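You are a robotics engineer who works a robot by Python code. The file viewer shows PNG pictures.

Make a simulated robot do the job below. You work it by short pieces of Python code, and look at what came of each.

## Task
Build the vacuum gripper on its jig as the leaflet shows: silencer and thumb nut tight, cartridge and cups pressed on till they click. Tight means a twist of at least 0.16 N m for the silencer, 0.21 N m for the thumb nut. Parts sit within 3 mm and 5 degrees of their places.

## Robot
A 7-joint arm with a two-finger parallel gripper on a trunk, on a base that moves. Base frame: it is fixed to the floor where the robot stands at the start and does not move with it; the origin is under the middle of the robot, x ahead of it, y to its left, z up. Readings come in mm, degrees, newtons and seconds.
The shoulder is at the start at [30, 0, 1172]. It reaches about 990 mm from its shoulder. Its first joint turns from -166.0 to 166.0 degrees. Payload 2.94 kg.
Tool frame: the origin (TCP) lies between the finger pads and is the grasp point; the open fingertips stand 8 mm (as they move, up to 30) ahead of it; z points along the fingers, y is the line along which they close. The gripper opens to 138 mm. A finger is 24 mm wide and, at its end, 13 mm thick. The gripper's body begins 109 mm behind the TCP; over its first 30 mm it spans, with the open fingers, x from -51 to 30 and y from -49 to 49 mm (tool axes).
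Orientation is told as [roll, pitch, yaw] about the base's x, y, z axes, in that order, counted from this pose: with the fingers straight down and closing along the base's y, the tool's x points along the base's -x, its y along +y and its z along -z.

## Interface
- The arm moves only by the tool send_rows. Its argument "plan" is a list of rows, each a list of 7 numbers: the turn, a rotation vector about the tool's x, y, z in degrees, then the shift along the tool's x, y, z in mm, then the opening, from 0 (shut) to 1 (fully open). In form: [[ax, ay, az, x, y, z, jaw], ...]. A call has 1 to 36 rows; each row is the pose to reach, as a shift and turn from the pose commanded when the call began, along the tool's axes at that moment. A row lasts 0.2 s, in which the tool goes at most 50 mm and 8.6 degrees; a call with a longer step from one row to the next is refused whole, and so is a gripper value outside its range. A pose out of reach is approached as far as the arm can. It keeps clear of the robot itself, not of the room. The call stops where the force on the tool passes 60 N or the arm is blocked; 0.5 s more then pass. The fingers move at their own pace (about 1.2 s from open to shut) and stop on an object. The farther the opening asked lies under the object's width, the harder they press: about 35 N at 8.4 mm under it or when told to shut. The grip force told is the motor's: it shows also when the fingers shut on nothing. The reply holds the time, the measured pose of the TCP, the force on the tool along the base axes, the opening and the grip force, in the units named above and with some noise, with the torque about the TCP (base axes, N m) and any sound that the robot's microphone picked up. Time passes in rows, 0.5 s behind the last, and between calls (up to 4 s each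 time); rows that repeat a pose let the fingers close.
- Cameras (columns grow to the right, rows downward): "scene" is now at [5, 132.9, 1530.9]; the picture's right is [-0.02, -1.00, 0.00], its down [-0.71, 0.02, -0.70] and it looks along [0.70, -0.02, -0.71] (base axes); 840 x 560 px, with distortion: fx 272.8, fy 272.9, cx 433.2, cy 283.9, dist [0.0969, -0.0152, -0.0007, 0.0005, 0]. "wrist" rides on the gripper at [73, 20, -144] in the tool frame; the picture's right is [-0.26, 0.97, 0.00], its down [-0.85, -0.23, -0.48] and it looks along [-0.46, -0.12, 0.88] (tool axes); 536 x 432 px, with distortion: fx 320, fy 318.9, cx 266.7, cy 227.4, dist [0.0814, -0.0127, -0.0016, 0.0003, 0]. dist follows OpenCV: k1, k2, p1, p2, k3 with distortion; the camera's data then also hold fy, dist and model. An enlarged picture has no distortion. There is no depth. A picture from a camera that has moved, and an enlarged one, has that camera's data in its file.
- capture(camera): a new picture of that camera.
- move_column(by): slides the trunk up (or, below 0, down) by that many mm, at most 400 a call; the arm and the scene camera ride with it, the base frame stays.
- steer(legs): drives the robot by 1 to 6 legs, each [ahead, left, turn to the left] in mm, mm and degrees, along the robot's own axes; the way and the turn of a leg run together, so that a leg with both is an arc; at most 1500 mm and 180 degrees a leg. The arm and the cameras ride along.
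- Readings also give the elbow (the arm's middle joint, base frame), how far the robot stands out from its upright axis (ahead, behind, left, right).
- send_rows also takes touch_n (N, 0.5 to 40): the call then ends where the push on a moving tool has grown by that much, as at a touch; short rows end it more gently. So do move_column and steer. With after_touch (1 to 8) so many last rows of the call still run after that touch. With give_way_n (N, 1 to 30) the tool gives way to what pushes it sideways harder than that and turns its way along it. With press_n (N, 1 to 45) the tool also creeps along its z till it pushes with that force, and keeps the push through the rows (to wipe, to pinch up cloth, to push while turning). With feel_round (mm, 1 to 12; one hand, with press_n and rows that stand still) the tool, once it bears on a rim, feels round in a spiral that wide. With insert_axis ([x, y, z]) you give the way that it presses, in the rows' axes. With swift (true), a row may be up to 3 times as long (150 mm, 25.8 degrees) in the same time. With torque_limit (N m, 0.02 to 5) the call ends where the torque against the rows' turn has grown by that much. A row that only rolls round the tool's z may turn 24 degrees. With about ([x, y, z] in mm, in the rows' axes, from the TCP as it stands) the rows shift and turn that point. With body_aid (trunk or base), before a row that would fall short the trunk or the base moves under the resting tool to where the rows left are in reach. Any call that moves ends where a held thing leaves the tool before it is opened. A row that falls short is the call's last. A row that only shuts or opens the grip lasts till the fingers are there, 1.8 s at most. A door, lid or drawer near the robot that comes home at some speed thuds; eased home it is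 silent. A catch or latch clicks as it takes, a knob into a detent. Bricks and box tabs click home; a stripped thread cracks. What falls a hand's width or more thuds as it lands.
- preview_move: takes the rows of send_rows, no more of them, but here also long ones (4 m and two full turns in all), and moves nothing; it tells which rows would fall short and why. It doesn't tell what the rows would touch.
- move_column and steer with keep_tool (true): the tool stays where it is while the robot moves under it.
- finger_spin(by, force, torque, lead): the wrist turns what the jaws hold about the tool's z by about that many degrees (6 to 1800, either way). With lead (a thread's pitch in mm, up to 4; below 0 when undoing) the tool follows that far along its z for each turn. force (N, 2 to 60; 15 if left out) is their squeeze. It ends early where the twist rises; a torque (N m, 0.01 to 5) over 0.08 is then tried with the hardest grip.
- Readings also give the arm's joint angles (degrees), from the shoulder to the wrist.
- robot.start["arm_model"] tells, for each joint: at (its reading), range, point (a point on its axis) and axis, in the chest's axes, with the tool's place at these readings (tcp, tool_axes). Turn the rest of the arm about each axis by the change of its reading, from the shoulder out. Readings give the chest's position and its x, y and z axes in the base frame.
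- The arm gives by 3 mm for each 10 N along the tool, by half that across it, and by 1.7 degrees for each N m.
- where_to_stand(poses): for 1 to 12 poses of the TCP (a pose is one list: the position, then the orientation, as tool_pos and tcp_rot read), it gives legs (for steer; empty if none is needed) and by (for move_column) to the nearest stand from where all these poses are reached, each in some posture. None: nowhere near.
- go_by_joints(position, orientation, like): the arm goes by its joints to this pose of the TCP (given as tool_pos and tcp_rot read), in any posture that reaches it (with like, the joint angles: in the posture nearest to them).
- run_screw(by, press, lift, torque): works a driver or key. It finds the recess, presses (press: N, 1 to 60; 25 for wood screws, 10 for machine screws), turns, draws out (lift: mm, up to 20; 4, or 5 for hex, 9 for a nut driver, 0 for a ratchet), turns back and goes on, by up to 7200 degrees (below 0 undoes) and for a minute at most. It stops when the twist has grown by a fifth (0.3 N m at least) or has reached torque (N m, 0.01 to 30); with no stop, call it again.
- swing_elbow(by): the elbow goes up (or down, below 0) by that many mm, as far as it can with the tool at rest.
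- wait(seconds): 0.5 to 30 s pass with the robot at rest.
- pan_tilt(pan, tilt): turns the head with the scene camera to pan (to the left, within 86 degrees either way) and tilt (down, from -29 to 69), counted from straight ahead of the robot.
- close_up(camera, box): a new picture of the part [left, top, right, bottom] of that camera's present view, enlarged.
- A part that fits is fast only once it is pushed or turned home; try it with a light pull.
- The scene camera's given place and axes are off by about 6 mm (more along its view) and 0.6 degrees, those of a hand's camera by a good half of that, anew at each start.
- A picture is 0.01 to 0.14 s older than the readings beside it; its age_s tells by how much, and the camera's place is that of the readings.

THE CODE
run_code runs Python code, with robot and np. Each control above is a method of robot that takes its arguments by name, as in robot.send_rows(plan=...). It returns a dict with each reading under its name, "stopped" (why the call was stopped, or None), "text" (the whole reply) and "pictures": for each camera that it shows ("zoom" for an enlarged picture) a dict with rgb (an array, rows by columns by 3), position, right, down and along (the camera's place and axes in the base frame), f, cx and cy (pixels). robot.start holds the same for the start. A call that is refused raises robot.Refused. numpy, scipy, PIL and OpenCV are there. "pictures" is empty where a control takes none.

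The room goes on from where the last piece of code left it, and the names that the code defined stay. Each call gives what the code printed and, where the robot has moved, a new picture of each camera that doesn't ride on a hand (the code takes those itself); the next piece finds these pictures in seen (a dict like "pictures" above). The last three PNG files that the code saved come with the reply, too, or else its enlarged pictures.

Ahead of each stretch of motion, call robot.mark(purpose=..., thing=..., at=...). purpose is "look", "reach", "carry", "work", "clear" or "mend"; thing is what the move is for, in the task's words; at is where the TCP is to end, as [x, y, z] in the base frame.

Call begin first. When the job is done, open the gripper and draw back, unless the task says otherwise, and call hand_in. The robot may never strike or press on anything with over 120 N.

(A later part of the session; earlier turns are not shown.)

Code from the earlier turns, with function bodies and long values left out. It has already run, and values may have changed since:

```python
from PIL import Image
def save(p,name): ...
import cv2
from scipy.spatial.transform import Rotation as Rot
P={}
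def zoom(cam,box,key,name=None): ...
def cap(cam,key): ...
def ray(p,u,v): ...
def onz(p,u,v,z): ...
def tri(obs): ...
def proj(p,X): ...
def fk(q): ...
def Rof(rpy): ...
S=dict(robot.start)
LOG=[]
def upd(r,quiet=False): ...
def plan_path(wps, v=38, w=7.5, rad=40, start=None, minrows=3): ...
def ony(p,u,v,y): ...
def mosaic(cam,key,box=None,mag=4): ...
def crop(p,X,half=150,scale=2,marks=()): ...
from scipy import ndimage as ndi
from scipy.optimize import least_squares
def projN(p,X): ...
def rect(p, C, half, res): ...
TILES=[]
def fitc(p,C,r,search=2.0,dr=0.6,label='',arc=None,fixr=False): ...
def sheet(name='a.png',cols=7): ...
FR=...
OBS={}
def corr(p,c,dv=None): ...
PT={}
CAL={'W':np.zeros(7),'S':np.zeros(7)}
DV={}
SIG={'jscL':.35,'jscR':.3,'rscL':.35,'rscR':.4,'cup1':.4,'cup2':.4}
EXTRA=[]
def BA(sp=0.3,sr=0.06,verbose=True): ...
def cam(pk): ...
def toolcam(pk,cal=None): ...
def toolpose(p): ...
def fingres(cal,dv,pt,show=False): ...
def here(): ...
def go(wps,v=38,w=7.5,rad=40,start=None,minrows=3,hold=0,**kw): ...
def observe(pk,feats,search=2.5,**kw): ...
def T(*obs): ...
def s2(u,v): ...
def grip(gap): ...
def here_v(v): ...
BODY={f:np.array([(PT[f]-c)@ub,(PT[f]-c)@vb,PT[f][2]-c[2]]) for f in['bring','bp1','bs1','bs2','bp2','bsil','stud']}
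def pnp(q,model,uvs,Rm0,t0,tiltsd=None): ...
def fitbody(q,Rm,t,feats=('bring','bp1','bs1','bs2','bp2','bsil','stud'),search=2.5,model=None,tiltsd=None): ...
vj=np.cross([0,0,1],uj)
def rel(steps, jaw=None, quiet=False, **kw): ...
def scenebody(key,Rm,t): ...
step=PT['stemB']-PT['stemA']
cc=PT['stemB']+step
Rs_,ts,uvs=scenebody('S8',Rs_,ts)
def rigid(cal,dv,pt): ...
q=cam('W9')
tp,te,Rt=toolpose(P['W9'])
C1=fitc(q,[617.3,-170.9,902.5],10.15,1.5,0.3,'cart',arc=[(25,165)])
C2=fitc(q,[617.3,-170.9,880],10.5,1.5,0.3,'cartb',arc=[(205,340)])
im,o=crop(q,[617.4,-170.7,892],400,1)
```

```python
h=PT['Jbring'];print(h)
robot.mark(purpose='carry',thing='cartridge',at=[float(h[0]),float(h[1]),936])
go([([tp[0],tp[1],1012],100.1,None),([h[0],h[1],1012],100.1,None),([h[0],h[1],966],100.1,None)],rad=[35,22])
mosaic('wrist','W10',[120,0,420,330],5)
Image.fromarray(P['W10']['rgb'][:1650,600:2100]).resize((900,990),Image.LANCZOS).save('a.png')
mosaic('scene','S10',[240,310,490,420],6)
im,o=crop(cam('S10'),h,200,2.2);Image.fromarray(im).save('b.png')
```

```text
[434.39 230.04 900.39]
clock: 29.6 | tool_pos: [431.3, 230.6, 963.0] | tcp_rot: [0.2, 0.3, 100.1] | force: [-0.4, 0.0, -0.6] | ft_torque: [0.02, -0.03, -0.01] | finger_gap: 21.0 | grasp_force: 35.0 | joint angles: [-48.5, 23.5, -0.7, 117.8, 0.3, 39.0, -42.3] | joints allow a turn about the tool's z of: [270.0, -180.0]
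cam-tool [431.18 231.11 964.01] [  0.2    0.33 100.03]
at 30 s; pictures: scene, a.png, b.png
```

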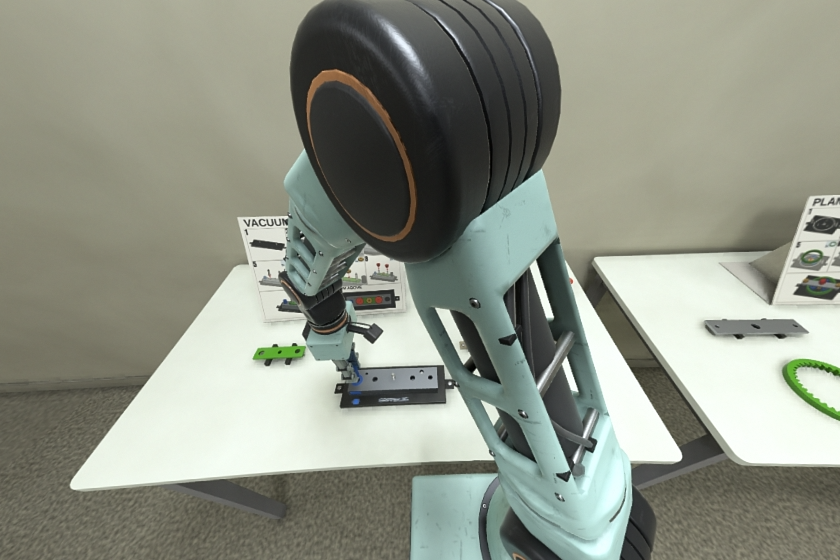

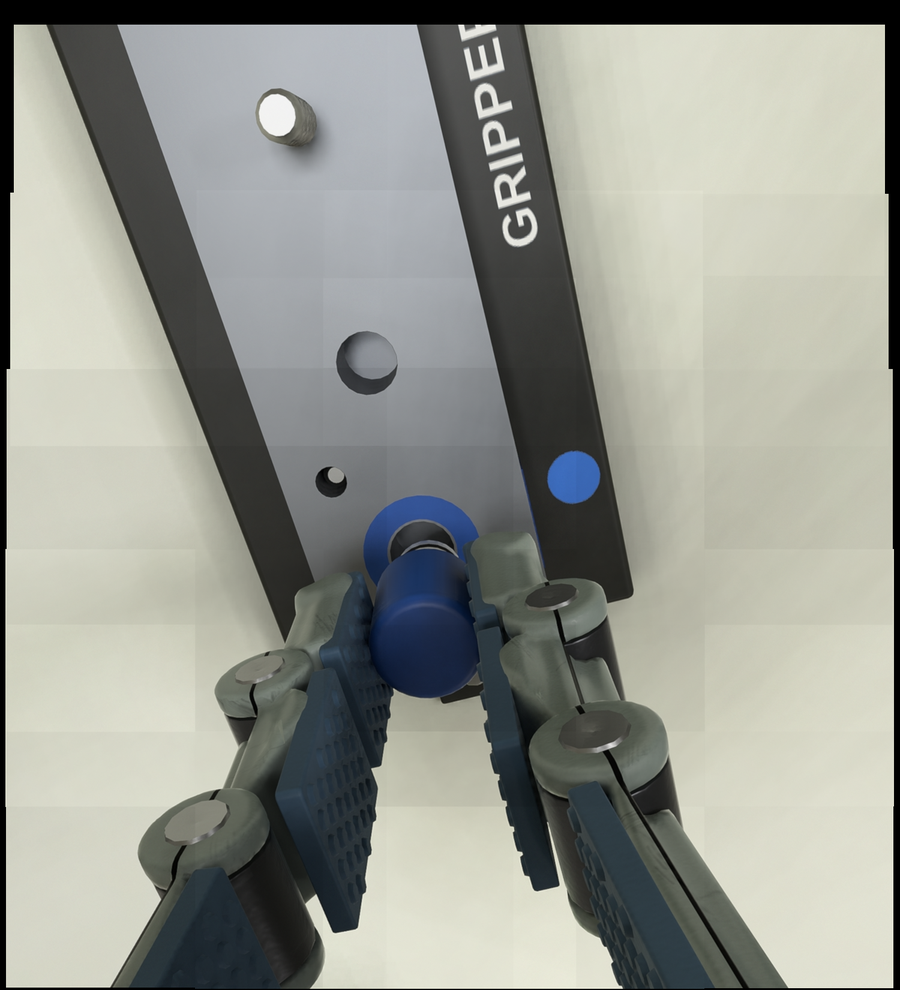

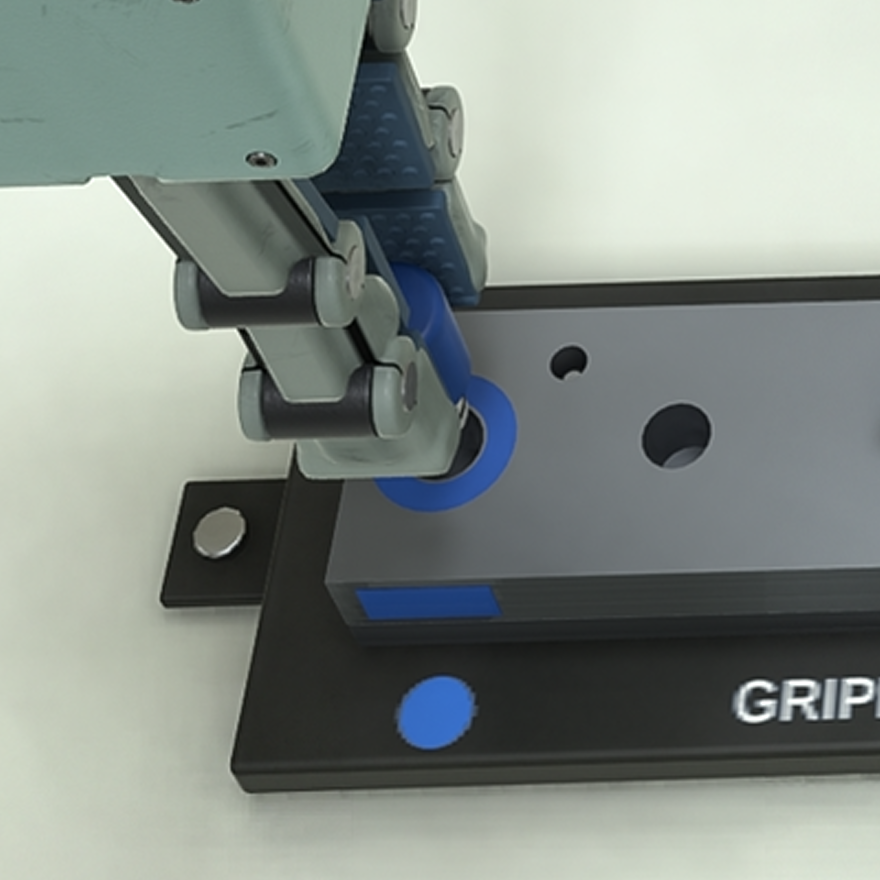

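```python
observe('W10',['Jstud','Jbs1','Jbp1','jdot'],2);observe('W10',['Jbring'],2,arc=[(205,385)]);BA(verbose=False);print(DV['W10'])
def toolv(v):
    t,e,Rt=toolpose(corr(P[v],np.zeros(7),DV.get(v)));return t,e,Rt
tp,te,Rt=toolv('W10');q=cam('W10');print(tp,te)
C1=fitc(q,tp+Rt@[0,0,13.05],10.15,1.5,0.3,'cart',arc=[(25,165)]);C2=fitc(q,tp+Rt@[0,0,35.55],10.5,1.0,0.3,'cartb',arc=[(205,340)])
print(Rt.T@(C1[0]-tp),Rt.T@(C2[0]-tp),C1[1],C2[1])
tip=tp+Rt@[0,-0.15,52];print('tip',tip,'hole',PT['Jbring'],PT['Jbring']-tip)
sheet('b.png');im,o=crop(q,PT['Jbring'],120,4,[tip+7*np.array([np.cos(t),np.sin(t),0]) for t in np.arange(0,6.28,.3)]);Image.fromarray(im).save('a.png')
```

```text
Jstud [-1.36  1.39] r3.02 e0.01
Jbs1 [-1.37  1.39] r6.33 e0.02
Jbp1 [-1.33  1.43] r3.40 e0.01
jdot [-1.42  1.51] r6.62 e0.04
Jbring [-1.35  1.45] r13.38 e0.01
cost 19.0 n 213
W [ 2.57 -1.17  0.59  0.3  -0.11 -0.06  0.16] +- [0.25 1.27 2.21 0.07 0.06 0.06 0.16]
S [-0.98 -1.85 -3.4   0.02  0.06  0.3   0.02]
{('S0', 'rscL'): array([0.32, 0.24])}
[ 0.35 -0.44 -0.08 -0.06 -0.06 -0.01]
[431.7  230.51 963.85] [  0.16   0.4  100.01]
[-0.25 -0.34 13.05] [ 0.93 -0.07 35.56] 10.178983286460339 10.000458735532284
tip [431.77 230.15 911.85] hole [433.61 230.65 900.43] [  1.84   0.51 -11.42]
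at 30 s; pictures: b.png, a.png
```

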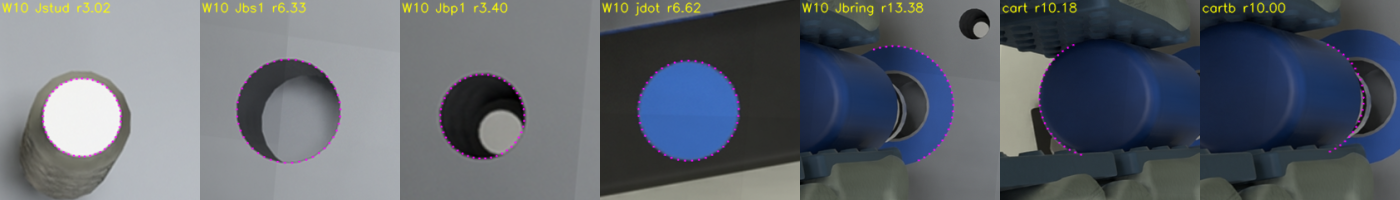

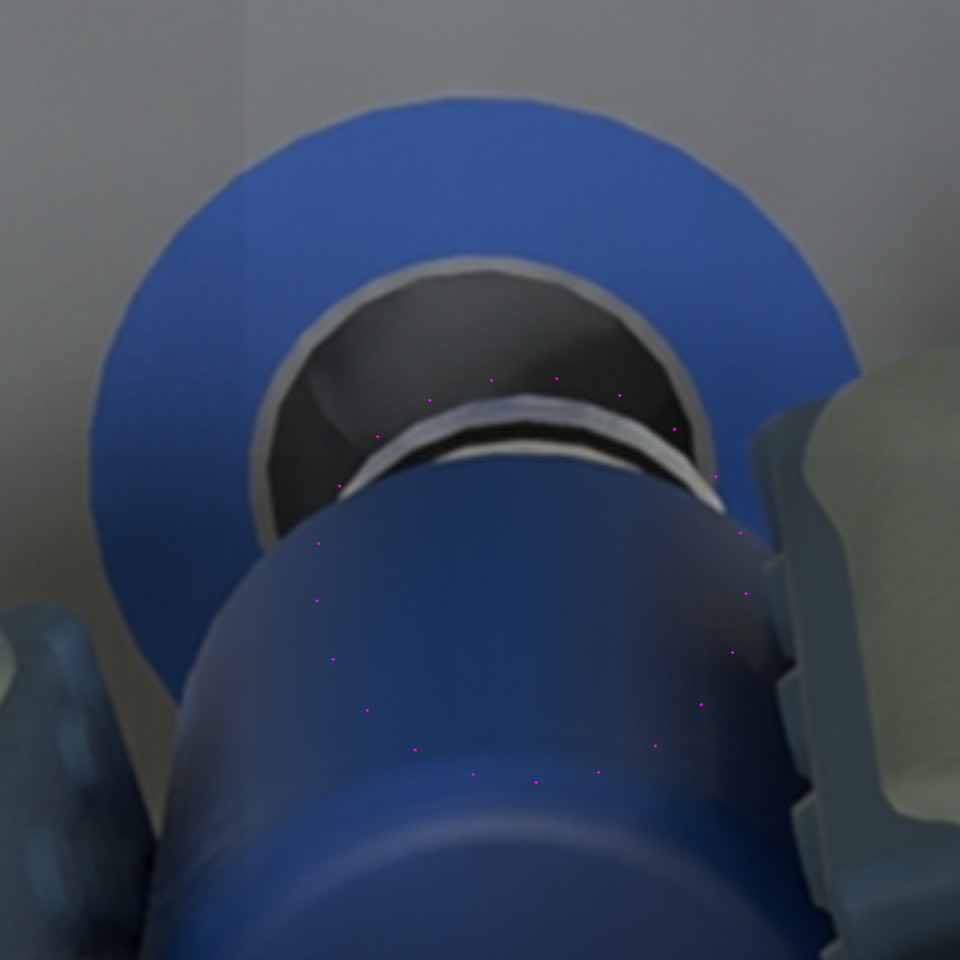

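```python
dx,dy=1.45,0.62
steps=[[dx*.6,dy*.6,-3,0,-.1,-.2]]+[[dx,dy,-z,0,-.16,-.35] for z in(6,9,11.5,14,17,20,23,25.5,28,30)]
r=rel(steps,touch_n=8)
```

```text
clock: 31.6 | tool_pos: [434.6, 230.4, 950.3] | tcp_rot: [-0.4, 0.3, 100.1] | force: [0.2, -0.8, 0.2] | ft_torque: [0.05, -0.04, -0.01] | finger_gap: 21.0 | grasp_force: 34.9 | joint angles: [-48.4, 25.2, -0.8, 118.1, -0.3, 36.7, -42.0] | joints allow a turn about the tool's z of: [270.0, -180.0] | stopped in row 8: the force on the tool changed by as much as was asked; the commanded pose now lies on the row's line, as far along as the tool got
cam-tool [435.83 231.4  950.57] [ -0.33   0.35 100.09]
at 32 s; pictures: scene
```

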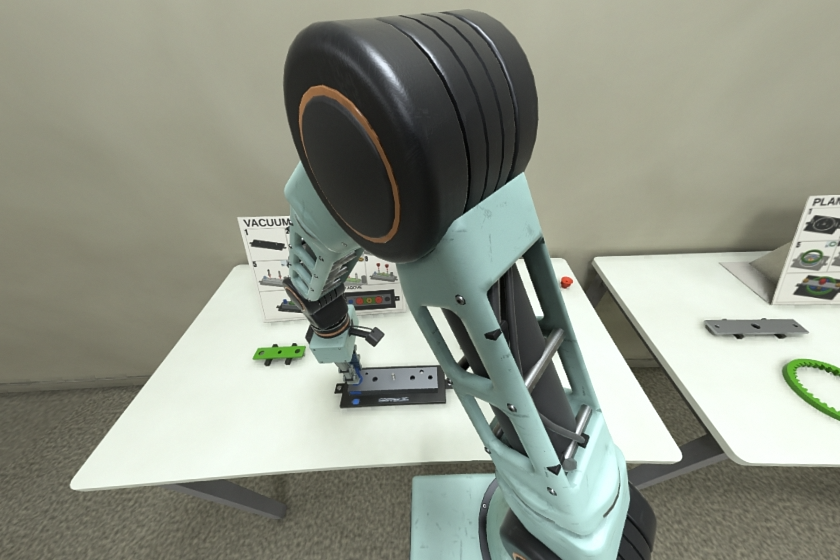

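```python
def locate(pk,feats,search=3,arcs={}):
    # refine one wrist view against fixed landmarks
    DV.pop(pk,None);uv={}
    for it,sr in enumerate((search,0.8)):
        q=cam(pk);n0=len(TILES)
        for f in feats:
            C,rr,e=fitc(q,PT[f],FR[f][1],sr,0.25,pk+' '+f,arc=arcs.get(f));uv[f]=projN(q,C)
        if it==0:del TILES[n0:]
        def fun(x):
            q=corr(P[pk],CAL[pk[0]],x);X=np.array([PT[f] for f in feats])
            e=(projN(q,X)-np.array([uv[f] for f in feats]))*((X-q['position'])@q['along'])[:,None]/q['f']/np.array([SIG.get(f,0.08) for f in feats])[:,None]
            return np.r_[e.ravel(),x/[.8,.8,.8,.08,.08,.08]]
        s=least_squares(fun,np.zeros(6),loss='soft_l1',f_scale=2);DV[pk]=s.x
    print(pk,'dv',s.x,'max res (sd)',np.abs(s.fun[:-6]).max().round(1));tp,te,Rt=toolv(pk);print('tool',tp,te);return tp,te,Rt
FR['jdot']=(872,6.7);FR['Jbs1']=FR['Jbs2']=(900,6.3);FR['Jbp1']=(900,3.4);FR['Jbp2']=(900,5.4);FR['Jbsil']=(900,5.55)
mosaic('wrist','W11',[150,0,380,300],5)
tp,te,Rt=locate('W11',['Jstud','Jbs1','Jbp1','jdot']);q=cam('W11')
C1=fitc(q,tp+Rt@[0,0,13.05],10.15,1.5,0.3,'cart',arc=[(25,165)]);print(Rt.T@(C1[0]-tp))
tip=tp+Rt@[0,-0.15,51];print('tip',tip,'hole',PT['Jbring'],PT['Jbring']-tip)
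sheet('b.png');im,o=crop(q,PT['Jbring'],120,4,[tip+7*np.array([np.cos(t),np.sin(t),0]) for t in np.arange(0,6.28,.3)]);Image.fromarray(im).save('a.png')
for l in LOG[-4:]:print(l['chest position'],l['robot x, y, heading'],l['elbow'],l['chest axes'][2],l['trunk travel left (down, up)'])
```

```text
W11 dv [-0.72 -0.74 -0.06 -0.01 -0.02 -0.05] max res (sd) 0.6
tool [435.21 230.63 950.5 ] [ -0.34   0.36 100.04]
[ 0.09 -0.1  13.05]
tip [435.72 230.4  899.5 ] hole [433.61 230.65 900.43] [-2.11  0.26  0.93]
[180.6, -128.9, 1171.9] [181.4, -131.7, 10.2] [413.7, -111.2, 1469.5] [0.0, 0.0, 1.0] [-392.0, 62.0]
[180.7, -128.9, 1171.9] [181.4, -131.7, 10.2] [417.4, -112.3, 1468.4] [0.0, 0.0, 1.0] [-392.0, 62.0]
[180.7, -128.9, 1171.6] [181.4, -131.7, 10.2] [302.0, 23.3, 1487.8] [0.0, 0.0, 1.0] [-392.0, 62.0]
[180.6, -128.9, 1171.5] [181.4, -131.7, 10.2] [304.0, 32.3, 1482.2] [0.0, -0.0001, 1.0] [-392.0, 62.0]
at 32 s; pictures: b.png, a.png
```

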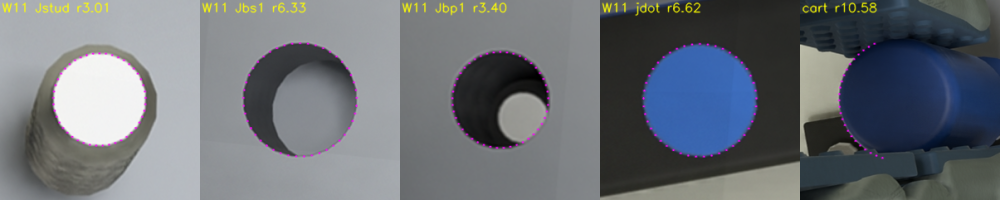

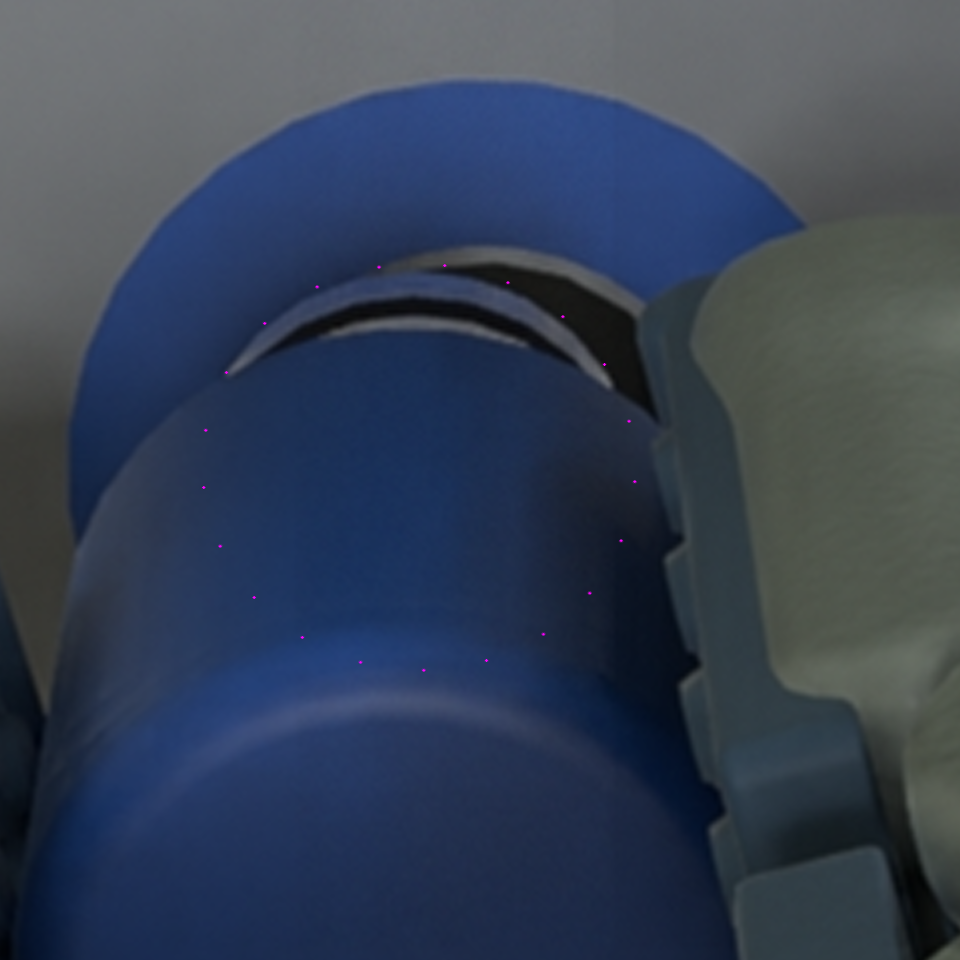

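```python
robot.mark(purpose='work',thing='cartridge',at=[433.6,230.6,936])
r=rel([[-0.7,0.1,0],[-1.4,0.2,0],[-1.9,0.25,0],[-1.9,0.25,0],[-1.9,0.25,0]],press_n=4)
```

```text
clock: 33.1 | tool_pos: [433.4, 231.7, 945.2] | tcp_rot: [-0.3, 0.3, 100.1] | force: [-1.1, -0.4, 2.2] | mean force: [-0.87, 0.04, 0.96] | ft_torque: [-0.03, 0.03, 0.01] | finger_gap: 21.0 | grasp_force: 34.5 | joint angles: [-48.6, 25.7, -0.7, 118.3, -0.3, 36.1, -41.7] | joints allow a turn about the tool's z of: [270.0, -180.0]
cam-tool [434.03 230.72 946.03] [ -0.31   0.38 100.07]
at 33 s; pictures: scene
```

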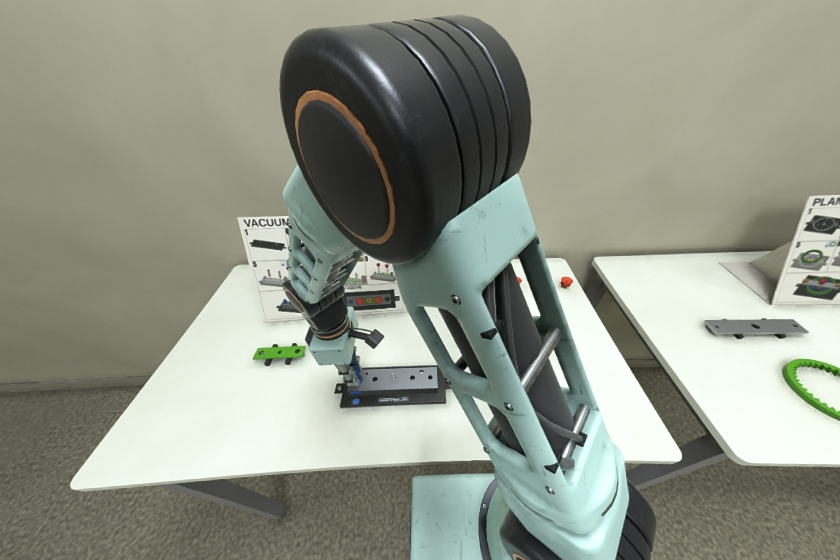

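```python
r=rel([[-0.3,0,0]]*8,press_n=25)
```

```text
clock: 35.0 | tool_pos: [432.6, 231.6, 933.9] | tcp_rot: [-0.5, 0.2, 100.1] | force: [-1.0, -3.6, 24.7] | mean force: [-1.0, -1.74, 15.07] | ft_torque: [-0.09, 0.09, -0.02] | finger_gap: 21.0 | grasp_force: 34.8 | joint angles: [-48.5, 27.4, -0.5, 118.4, -0.4, 34.2, -41.6] | joints allow a turn about the tool's z of: [270.0, -180.0] | heard: snap
cam-tool [433.64 232.04 933.68] [-0.55  0.17 99.98]
at 35 s; pictures: scene
```

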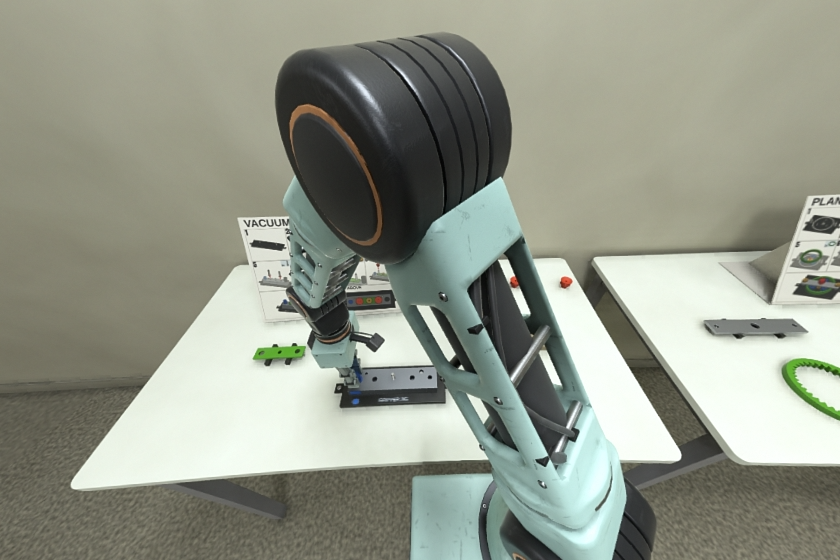

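```python
r=rel([[0,-0.2,3],[0,-0.4,6.5],[0,-0.5,8.2],[0,-0.5,8.2],[0,-0.5,8.2]])
mosaic('wrist','W12',[150,0,380,300],5)
tp,te,Rt=locate('W12',['Jstud','Jbs1','Jbp1','jdot']);q=cam('W12')
h=PT['Jbring']
print(fitc(q,h+[0,0,22.5],10.15,1.5,0.3,'cart',arc=[(25,165)]),fitc(q,h,10.5,1.5,0.3,'cartb',arc=[(205,340)]),h)
sheet('b.png');im,o=crop(q,h+[0,0,10],200,2.4);Image.fromarray(im).save('a.png')
```

```text
clock: 36.0 | tool_pos: [432.6, 231.7, 933.9] | tcp_rot: [-0.4, 0.2, 100.1] | force: [-0.5, -0.5, 4.3] | mean force: [-0.26, -0.36, 4.52] | ft_torque: [0.04, 0.01, 0.0] | finger_gap: 21.0 | grasp_force: 34.8 | joint angles: [-48.4, 27.1, -0.4, 118.6, -0.4, 34.3, -41.6] | joints allow a turn about the tool's z of: [270.0, -180.0]
cam-tool [433.72 232.11 933.75] [-0.45  0.24 99.98]
W12 dv [-0.45 -0.78  0.78 -0.02  0.02  0.03] max res (sd) 0.2
tool [433.2  231.29 934.51] [ -0.43   0.26 100.01]
(array([433.43, 230.84, 922.93]), np.float64(10.2808722394024), np.float64(0.0387076513063901)) (array([433.62, 230.72, 900.43]), np.float64(10.448770758730015), np.float64(0.012714693127696741)) [433.61 230.65 900.43]
at 36 s; pictures: scene, b.png, a.png
```

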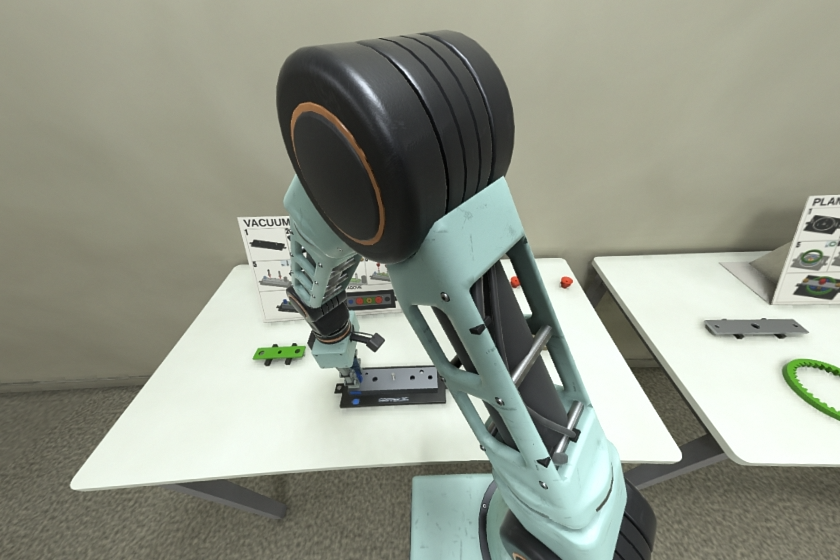

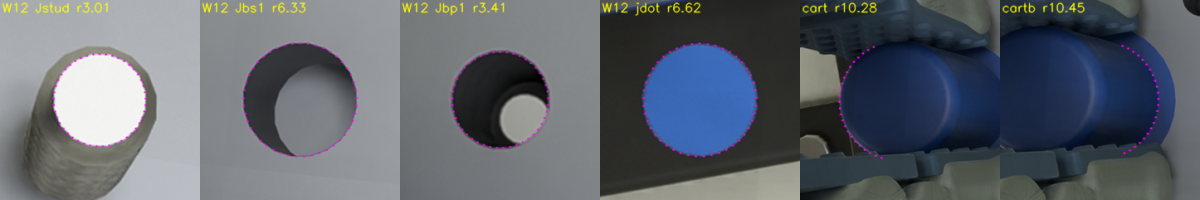

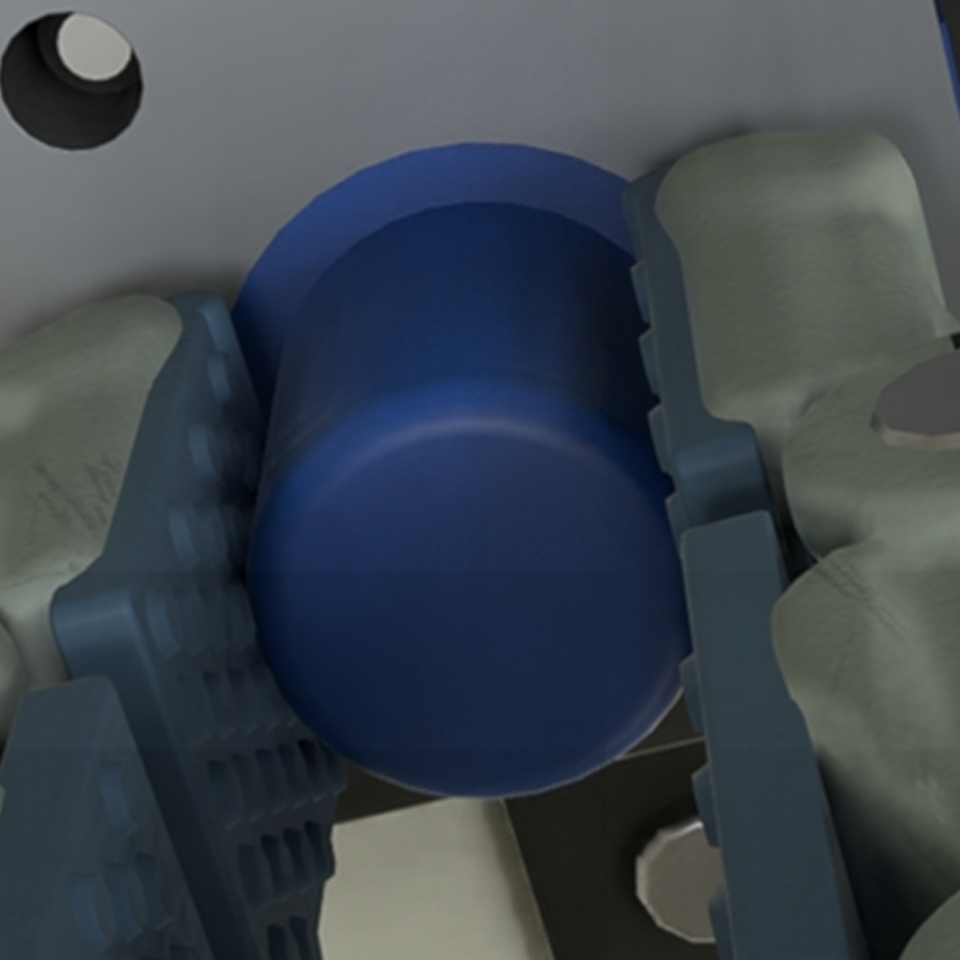

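```python
r=rel([[0,0,2.8]]*3)
if S['mean force'][2]<-1.2 and here()[0][2]<935:
    robot.mark(purpose='clear',thing='cartridge',at=[434,231,995])
    grip(42)
    cs=PT['stemB']+2*(PT['stemB']-PT['stemA']);t0,e0=here()
    robot.mark(purpose='reach',thing='silencer',at=[float(cs[0]),float(cs[1]),921])
    go([([t0[0],t0[1],992],100.2,48),([cs[0],cs[1],992],100.2,50),([cs[0],cs[1],960],100.2,50)],rad=[28,16])
    mosaic('wrist','W13',[150,0,380,390],5)
    Image.fromarray(P['W13']['rgb'][:1950,750:1900]).resize((575,975),Image.LANCZOS).save('a.png')
```

```text
clock: 36.7 | tool_pos: [432.7, 231.3, 934.0] | tcp_rot: [-0.3, 0.2, 100.1] | force: [-0.1, 1.3, -3.1] | mean force: [-0.64, 1.23, -2.85] | ft_torque: [0.12, 0.03, 0.0] | finger_gap: 21.0 | grasp_force: 34.4 | joint angles: [-48.2, 27.0, -0.3, 118.8, -0.4, 34.2, -41.8] | joints allow a turn about the tool's z of: [270.0, -180.0]
cam-tool [435.45 231.45 932.76] [ -0.38   0.22 100.06]
clock: 37.5 | tool_pos: [432.7, 229.8, 935.6] | tcp_rot: [-0.3, 0.2, 100.1] | force: [-0.3, -0.9, 1.1] | mean force: [-0.2, 0.37, -0.87] | ft_torque: [0.01, 0.0, 0.02] | finger_gap: 41.4 | grasp_force: 0.1 | joint angles: [-48.3, 26.9, -0.4, 118.7, -0.4, 34.3, -41.7] | joints allow a turn about the tool's z of: [270.0, -180.0]
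clock: 41.6 | tool_pos: [624.5, -230.4, 962.3] | tcp_rot: [0.2, 0.2, 100.2] | force: [0.2, 0.0, -0.2] | ft_torque: [0.01, -0.01, 0.0] | finger_gap: 48.2 | grasp_force: 0.0 | joint angles: [11.0, 25.5, -15.8, 116.3, 10.4, 39.7, -123.3] | joints allow a turn about the tool's z of: [340.0, -110.0]
cam-tool [ 624.5  -229.97  961.53] [  0.19   0.08 100.04]
at 42 s; pictures: scene, a.png
```

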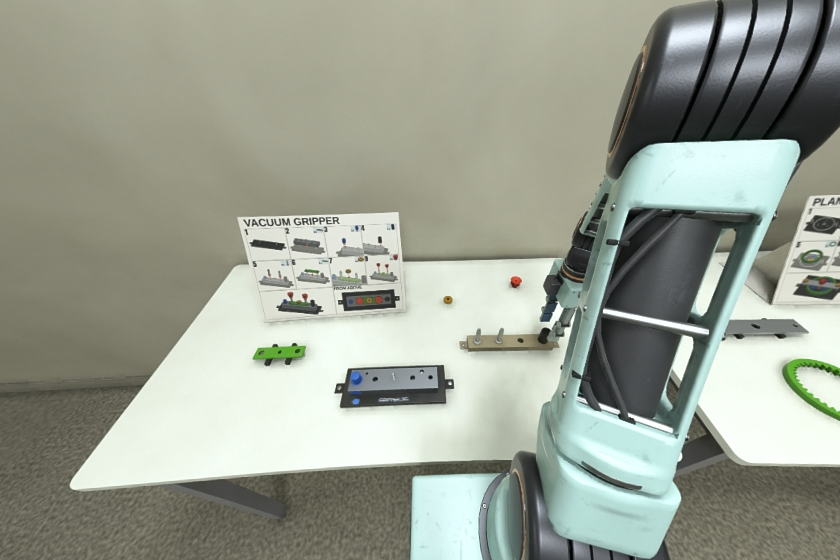

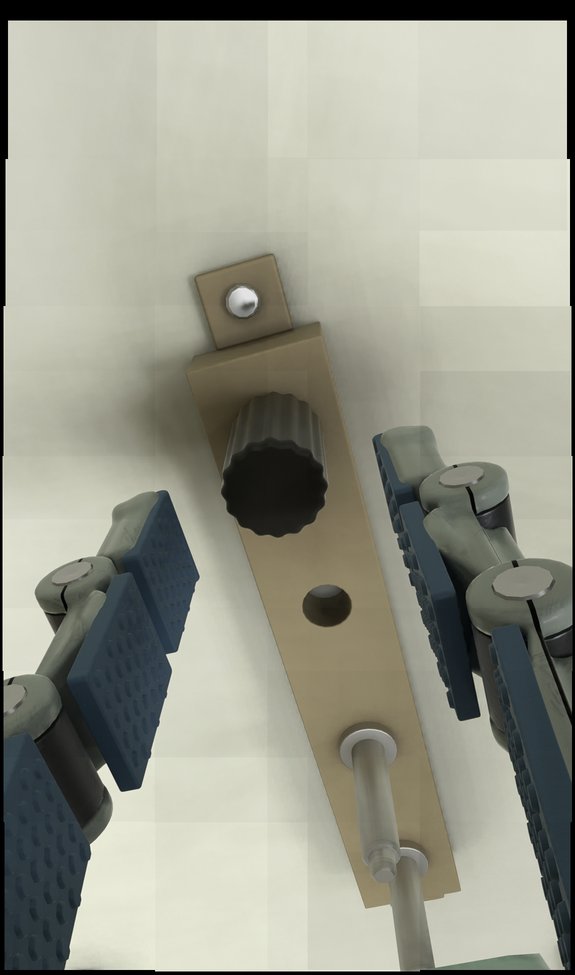

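```python
st=PT['stemB']-PT['stemA'];PT['rh3']=np.r_[(PT['stemB']+st)[:2],880];FR['rh3']=(880,7.7);cs=PT['stemB']+2*st
print(PT['stemA'],PT['stemB'],cs)
print(fitc(cam('W13'),PT['rh3'],7.7,2,1,'rh3'))
def fitknurl(q,C,r,thr=None,arc=(0,360),label='k',dark=True):
    # outline of a knurled disc: radial edge points, centre and lobes fitted together
    im,n=rect(q,C,r*1.5,0.08);g=ndi.gaussian_filter(np.log(im.astype(np.float32)+20),(1.2,1.2,0))
    az=np.radians(np.arange(arc[0],arc[1],1.));t=np.arange(r-2.5,r+2.5,0.04)
    x=(n-t[:,None]/0.08*np.sin(az)).astype(np.float32);y=(n-t[:,None]/0.08*np.cos(az)).astype(np.float32)
    a=np.linalg.norm(np.diff(cv2.remap(g,x,y,cv2.INTER_LINEAR),axis=0),axis=-1);e=t[a.argmax(0)]+0.02
    ex,ey=e*np.cos(az),e*np.sin(az);best=None
    for N in range(12,33):
        def fun(p):
            th=np.arctan2(ey-p[1],ex-p[0]);return np.hypot(ex-p[0],ey-p[1])-p[2]-p[3]*np.cos(N*th)-p[4]*np.sin(N*th)
        s=least_squares(fun,[0,0,r,0,0],loss='cauchy',f_scale=0.2)
        if best is None or s.cost<best[0]:best=(s.cost,N,s.x)
    _,N,p=best;v=im.copy()
    for th in az[::2]:
        R=p[2]+p[3]*np.cos(N*th)+p[4]*np.sin(N*th);cv2.circle(v,(int(n-(p[1]+R*np.sin(th))/.08),int(n-(p[0]+R*np.cos(th))/.08)),1,(255,0,255),-1)
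    TILES.append(cv2.resize(v,(200,200),interpolation=cv2.INTER_AREA))
    return np.array(C)+[p[0],p[1],0],round(p[2],2),N,round(np.hypot(p[3],p[4]),2),round(np.degrees(np.arctan2(p[4],p[3]))/N,2)
print(fitknurl(cam('W13'),np.r_[cs[:2],920],13.5,arc=(10,180)))
print(fitknurl(cam('W8'),np.r_[cs[:2],920],13.5,arc=(-40,130)))
sheet('b.png');print(here_v('W13'))
```

```text
[596.01 -52.77 938.82] [ 606.62 -111.81  938.8 ] [ 627.85 -229.89  938.76]
(array([ 615.94, -171.52,  880.  ]), np.float64(7.974386967034197), np.float64(0.030604801887042954))
(array([ 626.58, -230.04,  920.  ]), np.float64(12.86), 16, np.float64(0.35), np.float64(-1.05))
(array([ 627.9 , -230.01,  920.  ]), np.float64(12.98), 16, np.float64(0.36), np.float64(-1.04))
(array([ 624.5 , -229.97,  961.53]), array([  0.19,   0.08, 100.04]))
at 42 s; pictures: b.png
```

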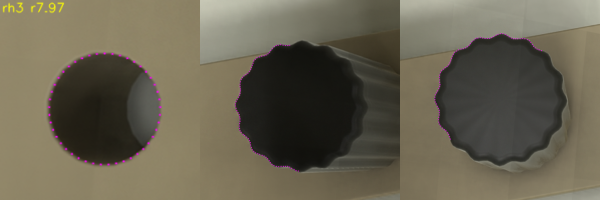

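```python
t0,e0=here_v('W13')
go([([626.3,-230.3,922],100.1,42)],v=16,start=(t0,e0*[.5,.5,1]))
grip(0)
mosaic('wrist','W14',[170,60,370,390],5)
FR['rh3']=(880,7.95);SIG['rh3']=0.1;FR['rscR']=(866,4.25)
tp,te,Rt=locate('W14',['rh3','rscR']);q=cam('W14')
K=fitknurl(q,np.r_[cs[:2],920],13.0,arc=(30,170));print(K,Rt.T@(K[0]-tp))
sheet('b.png');im,o=crop(q,np.r_[cs[:2],910],500,0.9);Image.fromarray(im).save('a.png')
```

```text
clock: 43.0 | tool_pos: [627.8, -231.6, 920.9] | tcp_rot: [0.2, 0.2, 100.2] | force: [-0.9, 0.0, -0.1] | ft_torque: [0.01, -0.02, 0.0] | finger_gap: 43.0 | grasp_force: 0.1 | joint angles: [11.5, 31.0, -15.2, 116.1, 13.4, 34.7, -125.7] | joints allow a turn about the tool's z of: [340.0, -110.0]
cam-tool [ 630.53 -229.58  921.17] [  0.21   0.04 100.02]
clock: 43.7 | tool_pos: [628.2, -230.3, 920.8] | tcp_rot: [0.3, 0.2, 100.2] | force: [-1.4, -0.1, -0.6] | mean force: [-0.83, -0.16, -0.04] | ft_torque: [0.0, 0.05, -0.01] | finger_gap: 27.0 | grasp_force: 34.7 | joint angles: [11.5, 31.0, -15.2, 116.2, 13.3, 34.8, -125.6] | joints allow a turn about the tool's z of: [340.0, -110.0]
W14 dv [-0.52 -0.44  0.34 -0.    0.02 -0.  ] max res (sd) 0.9
tool [ 629.34 -229.95  921.39] [  0.32   0.04 100.02]
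(array([ 629.56, -228.84,  920.  ]), np.float64(12.97), 16, np.float64(0.36), np.float64(-1.41)) [-1.06 -0.41  1.38]
at 44 s; pictures: scene, b.png, a.png
```

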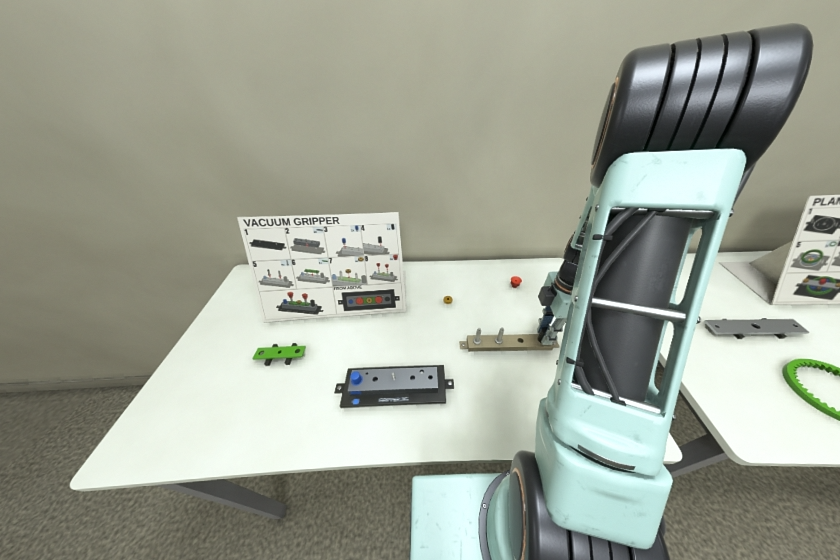

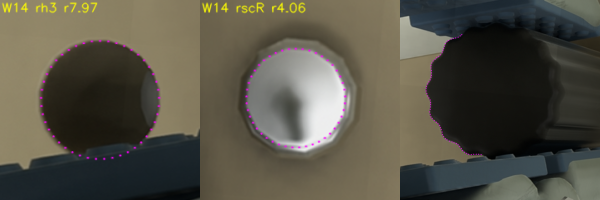

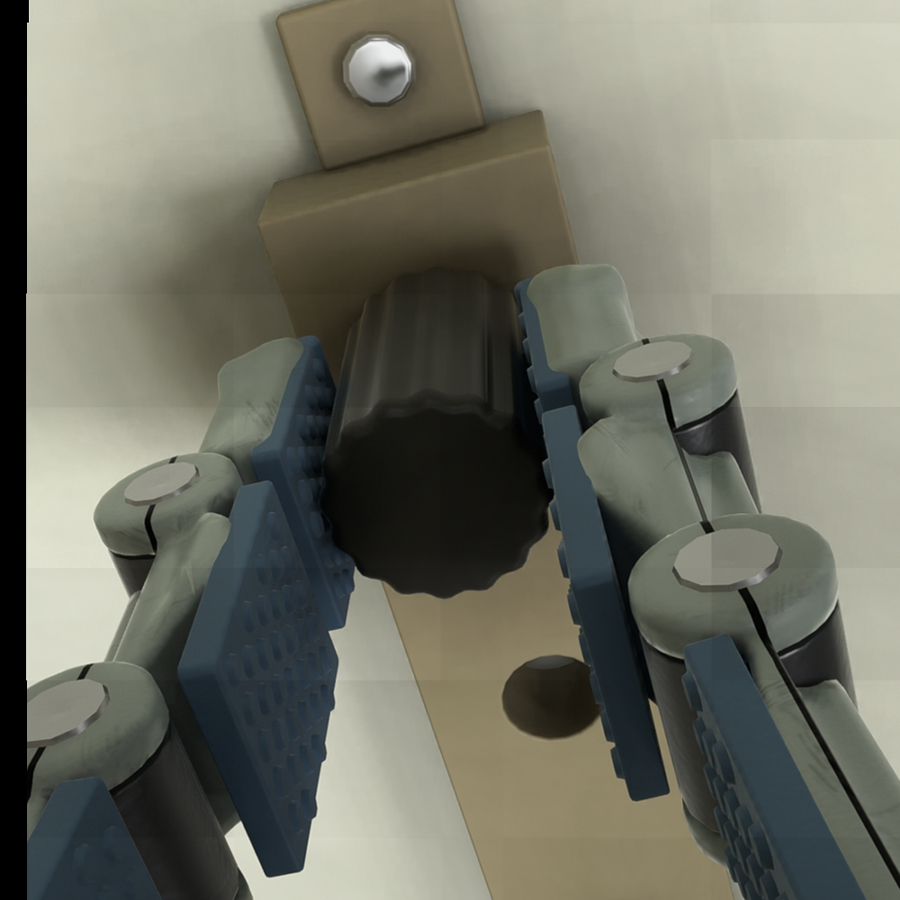

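```python
K2=fitknurl(q,np.r_[629,-229.5,880],13.0,arc=(225,335));print(K2,Rt.T@(K2[0]-tp))
print(fitknurl(cam('W13'),np.r_[626.5,-230.3,880],13.0,arc=(215,340)))
sheet('b.png')
h=PT['Jbsil'];print(h)
robot.mark(purpose='carry',thing='silencer',at=[float(h[0]),float(h[1]),950])
go([([tp[0]-1,tp[1],985],100.1,None),([h[0],h[1],1000],100.1,None),([h[0],h[1],964],100.1,None)],rad=[25,16],start=(tp,te*[.5,.5,1]))
mosaic('wrist','W15',[150,0,380,390],5)
Image.fromarray(P['W15']['rgb'][:1950,750:1900]).resize((690,1170),Image.LANCZOS).save('a.png')
mosaic('scene','S15',[330,310,470,420],6)
im,o=crop(cam('S15'),h,200,2.2);Image.fromarray(im).save('c.png')
```

```text
(array([ 629.03, -229.66,  880.  ]), np.float64(12.87), 16, np.float64(0.25), np.float64(-1.14)) [-0.37  0.02 41.39]
(array([ 626.54, -230.22,  880.  ]), np.float64(13.06), 16, np.float64(0.35), np.float64(-0.78))
[464.1   57.85 900.35]
clock: 46.7 | tool_pos: [459.9, 57.1, 962.0] | tcp_rot: [-0.1, 0.1, 100.1] | force: [-0.3, 0.2, -0.6] | ft_torque: [0.03, -0.02, 0.01] | finger_gap: 27.0 | grasp_force: 35.0 | joint angles: [-26.4, 10.9, -0.6, 138.5, 0.0, 30.6, -64.1] | joints allow a turn about the tool's z of: [300.0, -170.0]
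cam-tool [460.78  56.76 962.43] [ -0.1    0.16 100.  ]
at 47 s; pictures: scene, b.png, a.png, c.png
```

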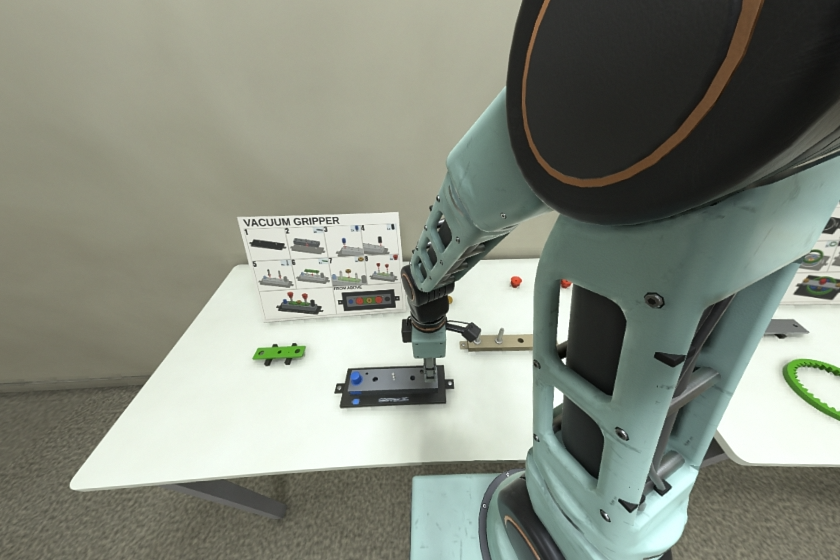

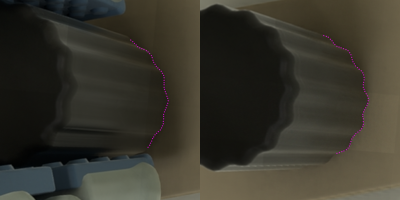

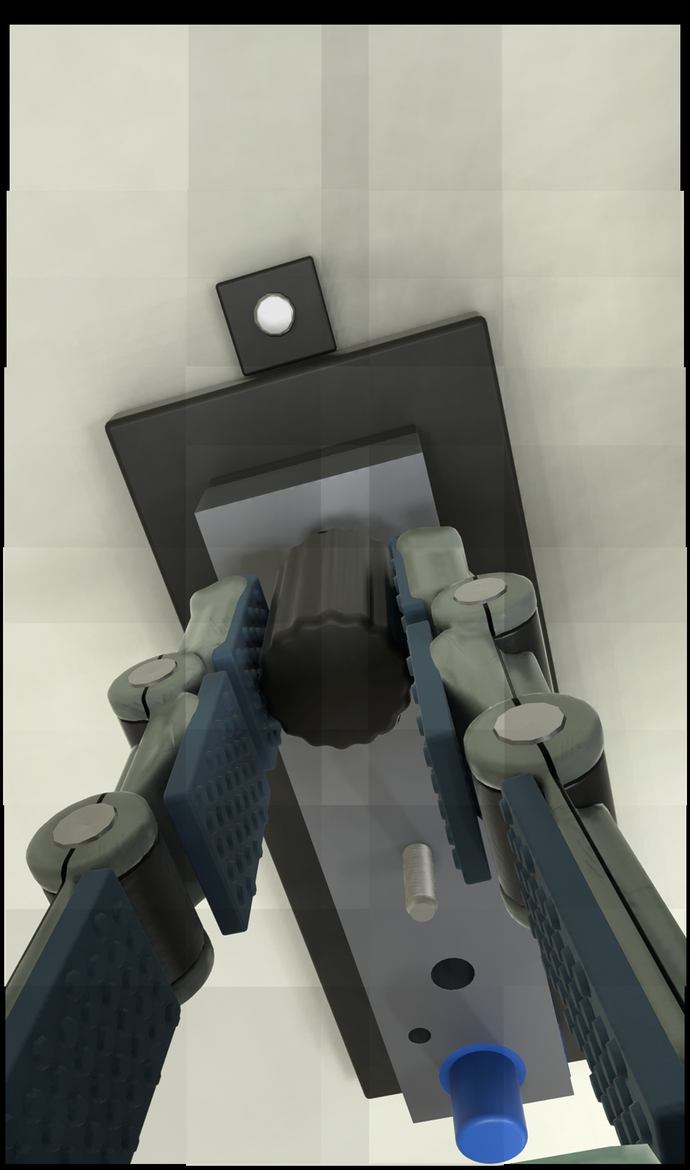

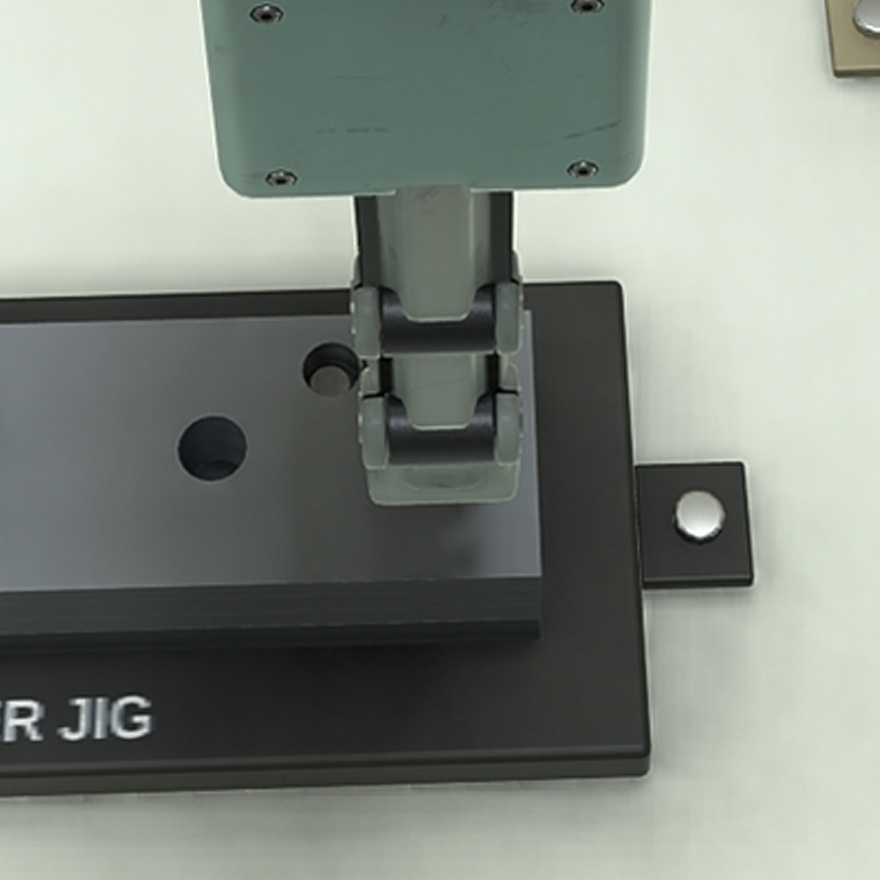

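```python
FR['jscR']=(866,4.25)
observe('W15',['Jstud','Jbs1','Jbp1','jscR'],2.5)
observe('W11',['Jstud','Jbs1','Jbp1','jdot'],1)
observe('S15',['Jstud','Jbs1','Jbs2','Jbp1','jdot','jscL'],1.5)
BA(sp=0.6,sr=0.06,verbose=False)
tp,te,Rt=toolv('W15');q=cam('W15');print(DV['W15'],tp,te)
K=fitknurl(q,tp+Rt@[-1,-0.4,1.38],13.0,arc=(30,170));print(K,Rt.T@(K[0]-tp))
K2=fitknurl(q,tp+Rt@[-0.4,0,41.4],13.0,arc=(225,335));print(K2,Rt.T@(K2[0]-tp))
tip=tp+Rt@[-0.3,0,50];print('tip',tip,'hole',PT['Jbsil'],PT['Jbsil']-tip)
a=onz(q,750+195/.6,513/.6,PT['Jbsil'][2]);b=onz(q,750+423/.6,453/.6,PT['Jbsil'][2]);print(a,b,(a+b)/2-PT['Jbsil'],((a+b)/2-PT['Jbsil'])@vj)
sheet('b.png',8)
```

```text
Jstud [-0.21 -0.78] r3.01 e0.02
Jbs1 [-0.18 -0.68] r6.23 e0.02
Jbp1 [-0.19 -0.66] r3.36 e0.02
jscR [-0.67 -0.  ] r4.31 e0.05
Jstud [0.03 0.03] r3.02 e0.01
Jbs1 [ 0.01 -0.01] r6.33 e0.02
Jbp1 [ 0.01 -0.02] r3.40 e0.01
jdot [-0.05  0.  ] r6.62 e0.04
Jstud [-0.03 -0.34] r3.03 e0.02
Jbs1 [-0.07 -0.35] r6.23 e0.02
Jbs2 [ 0.02 -0.37] r6.24 e0.02
Jbp1 [-0.08 -0.35] r3.33 e0.03
jdot [-0.05  0.  ] r6.85 e0.13
jscL [-0.02  0.01] r4.78 e0.06
cost 18.0 n 241
W [ 2.62 -1.15  0.32  0.32 -0.12 -0.03  0.2 ] +- [0.26 1.28 2.21 0.07 0.07 0.07 0.18]
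S [-1.11 -1.58 -2.87  0.04  0.08  0.32 -0.  ]
{}
[ 0.45  0.17  0.28 -0.01 -0.02  0.02] [461.25  56.91 962.7 ] [ -0.11   0.17 100.01]
(array([461.47,  57.93, 961.32]), np.float64(13.04), 16, np.float64(0.33), np.float64(-1.43)) [-0.97 -0.39  1.38]
(array([461.28,  56.51, 921.3 ]), np.float64(12.31), 15, np.float64(0.35), np.float64(5.41)) [ 0.27  0.12 41.4 ]
tip [461.32  57.07 912.7 ] hole [464.37  57.71 900.17] [  3.05   0.64 -12.53]
[492.8   45.03 900.17] [441.61  36.11 900.17] [  2.83 -17.14   0.  ] -0.24011728225411846
at 47 s; pictures: b.png
```

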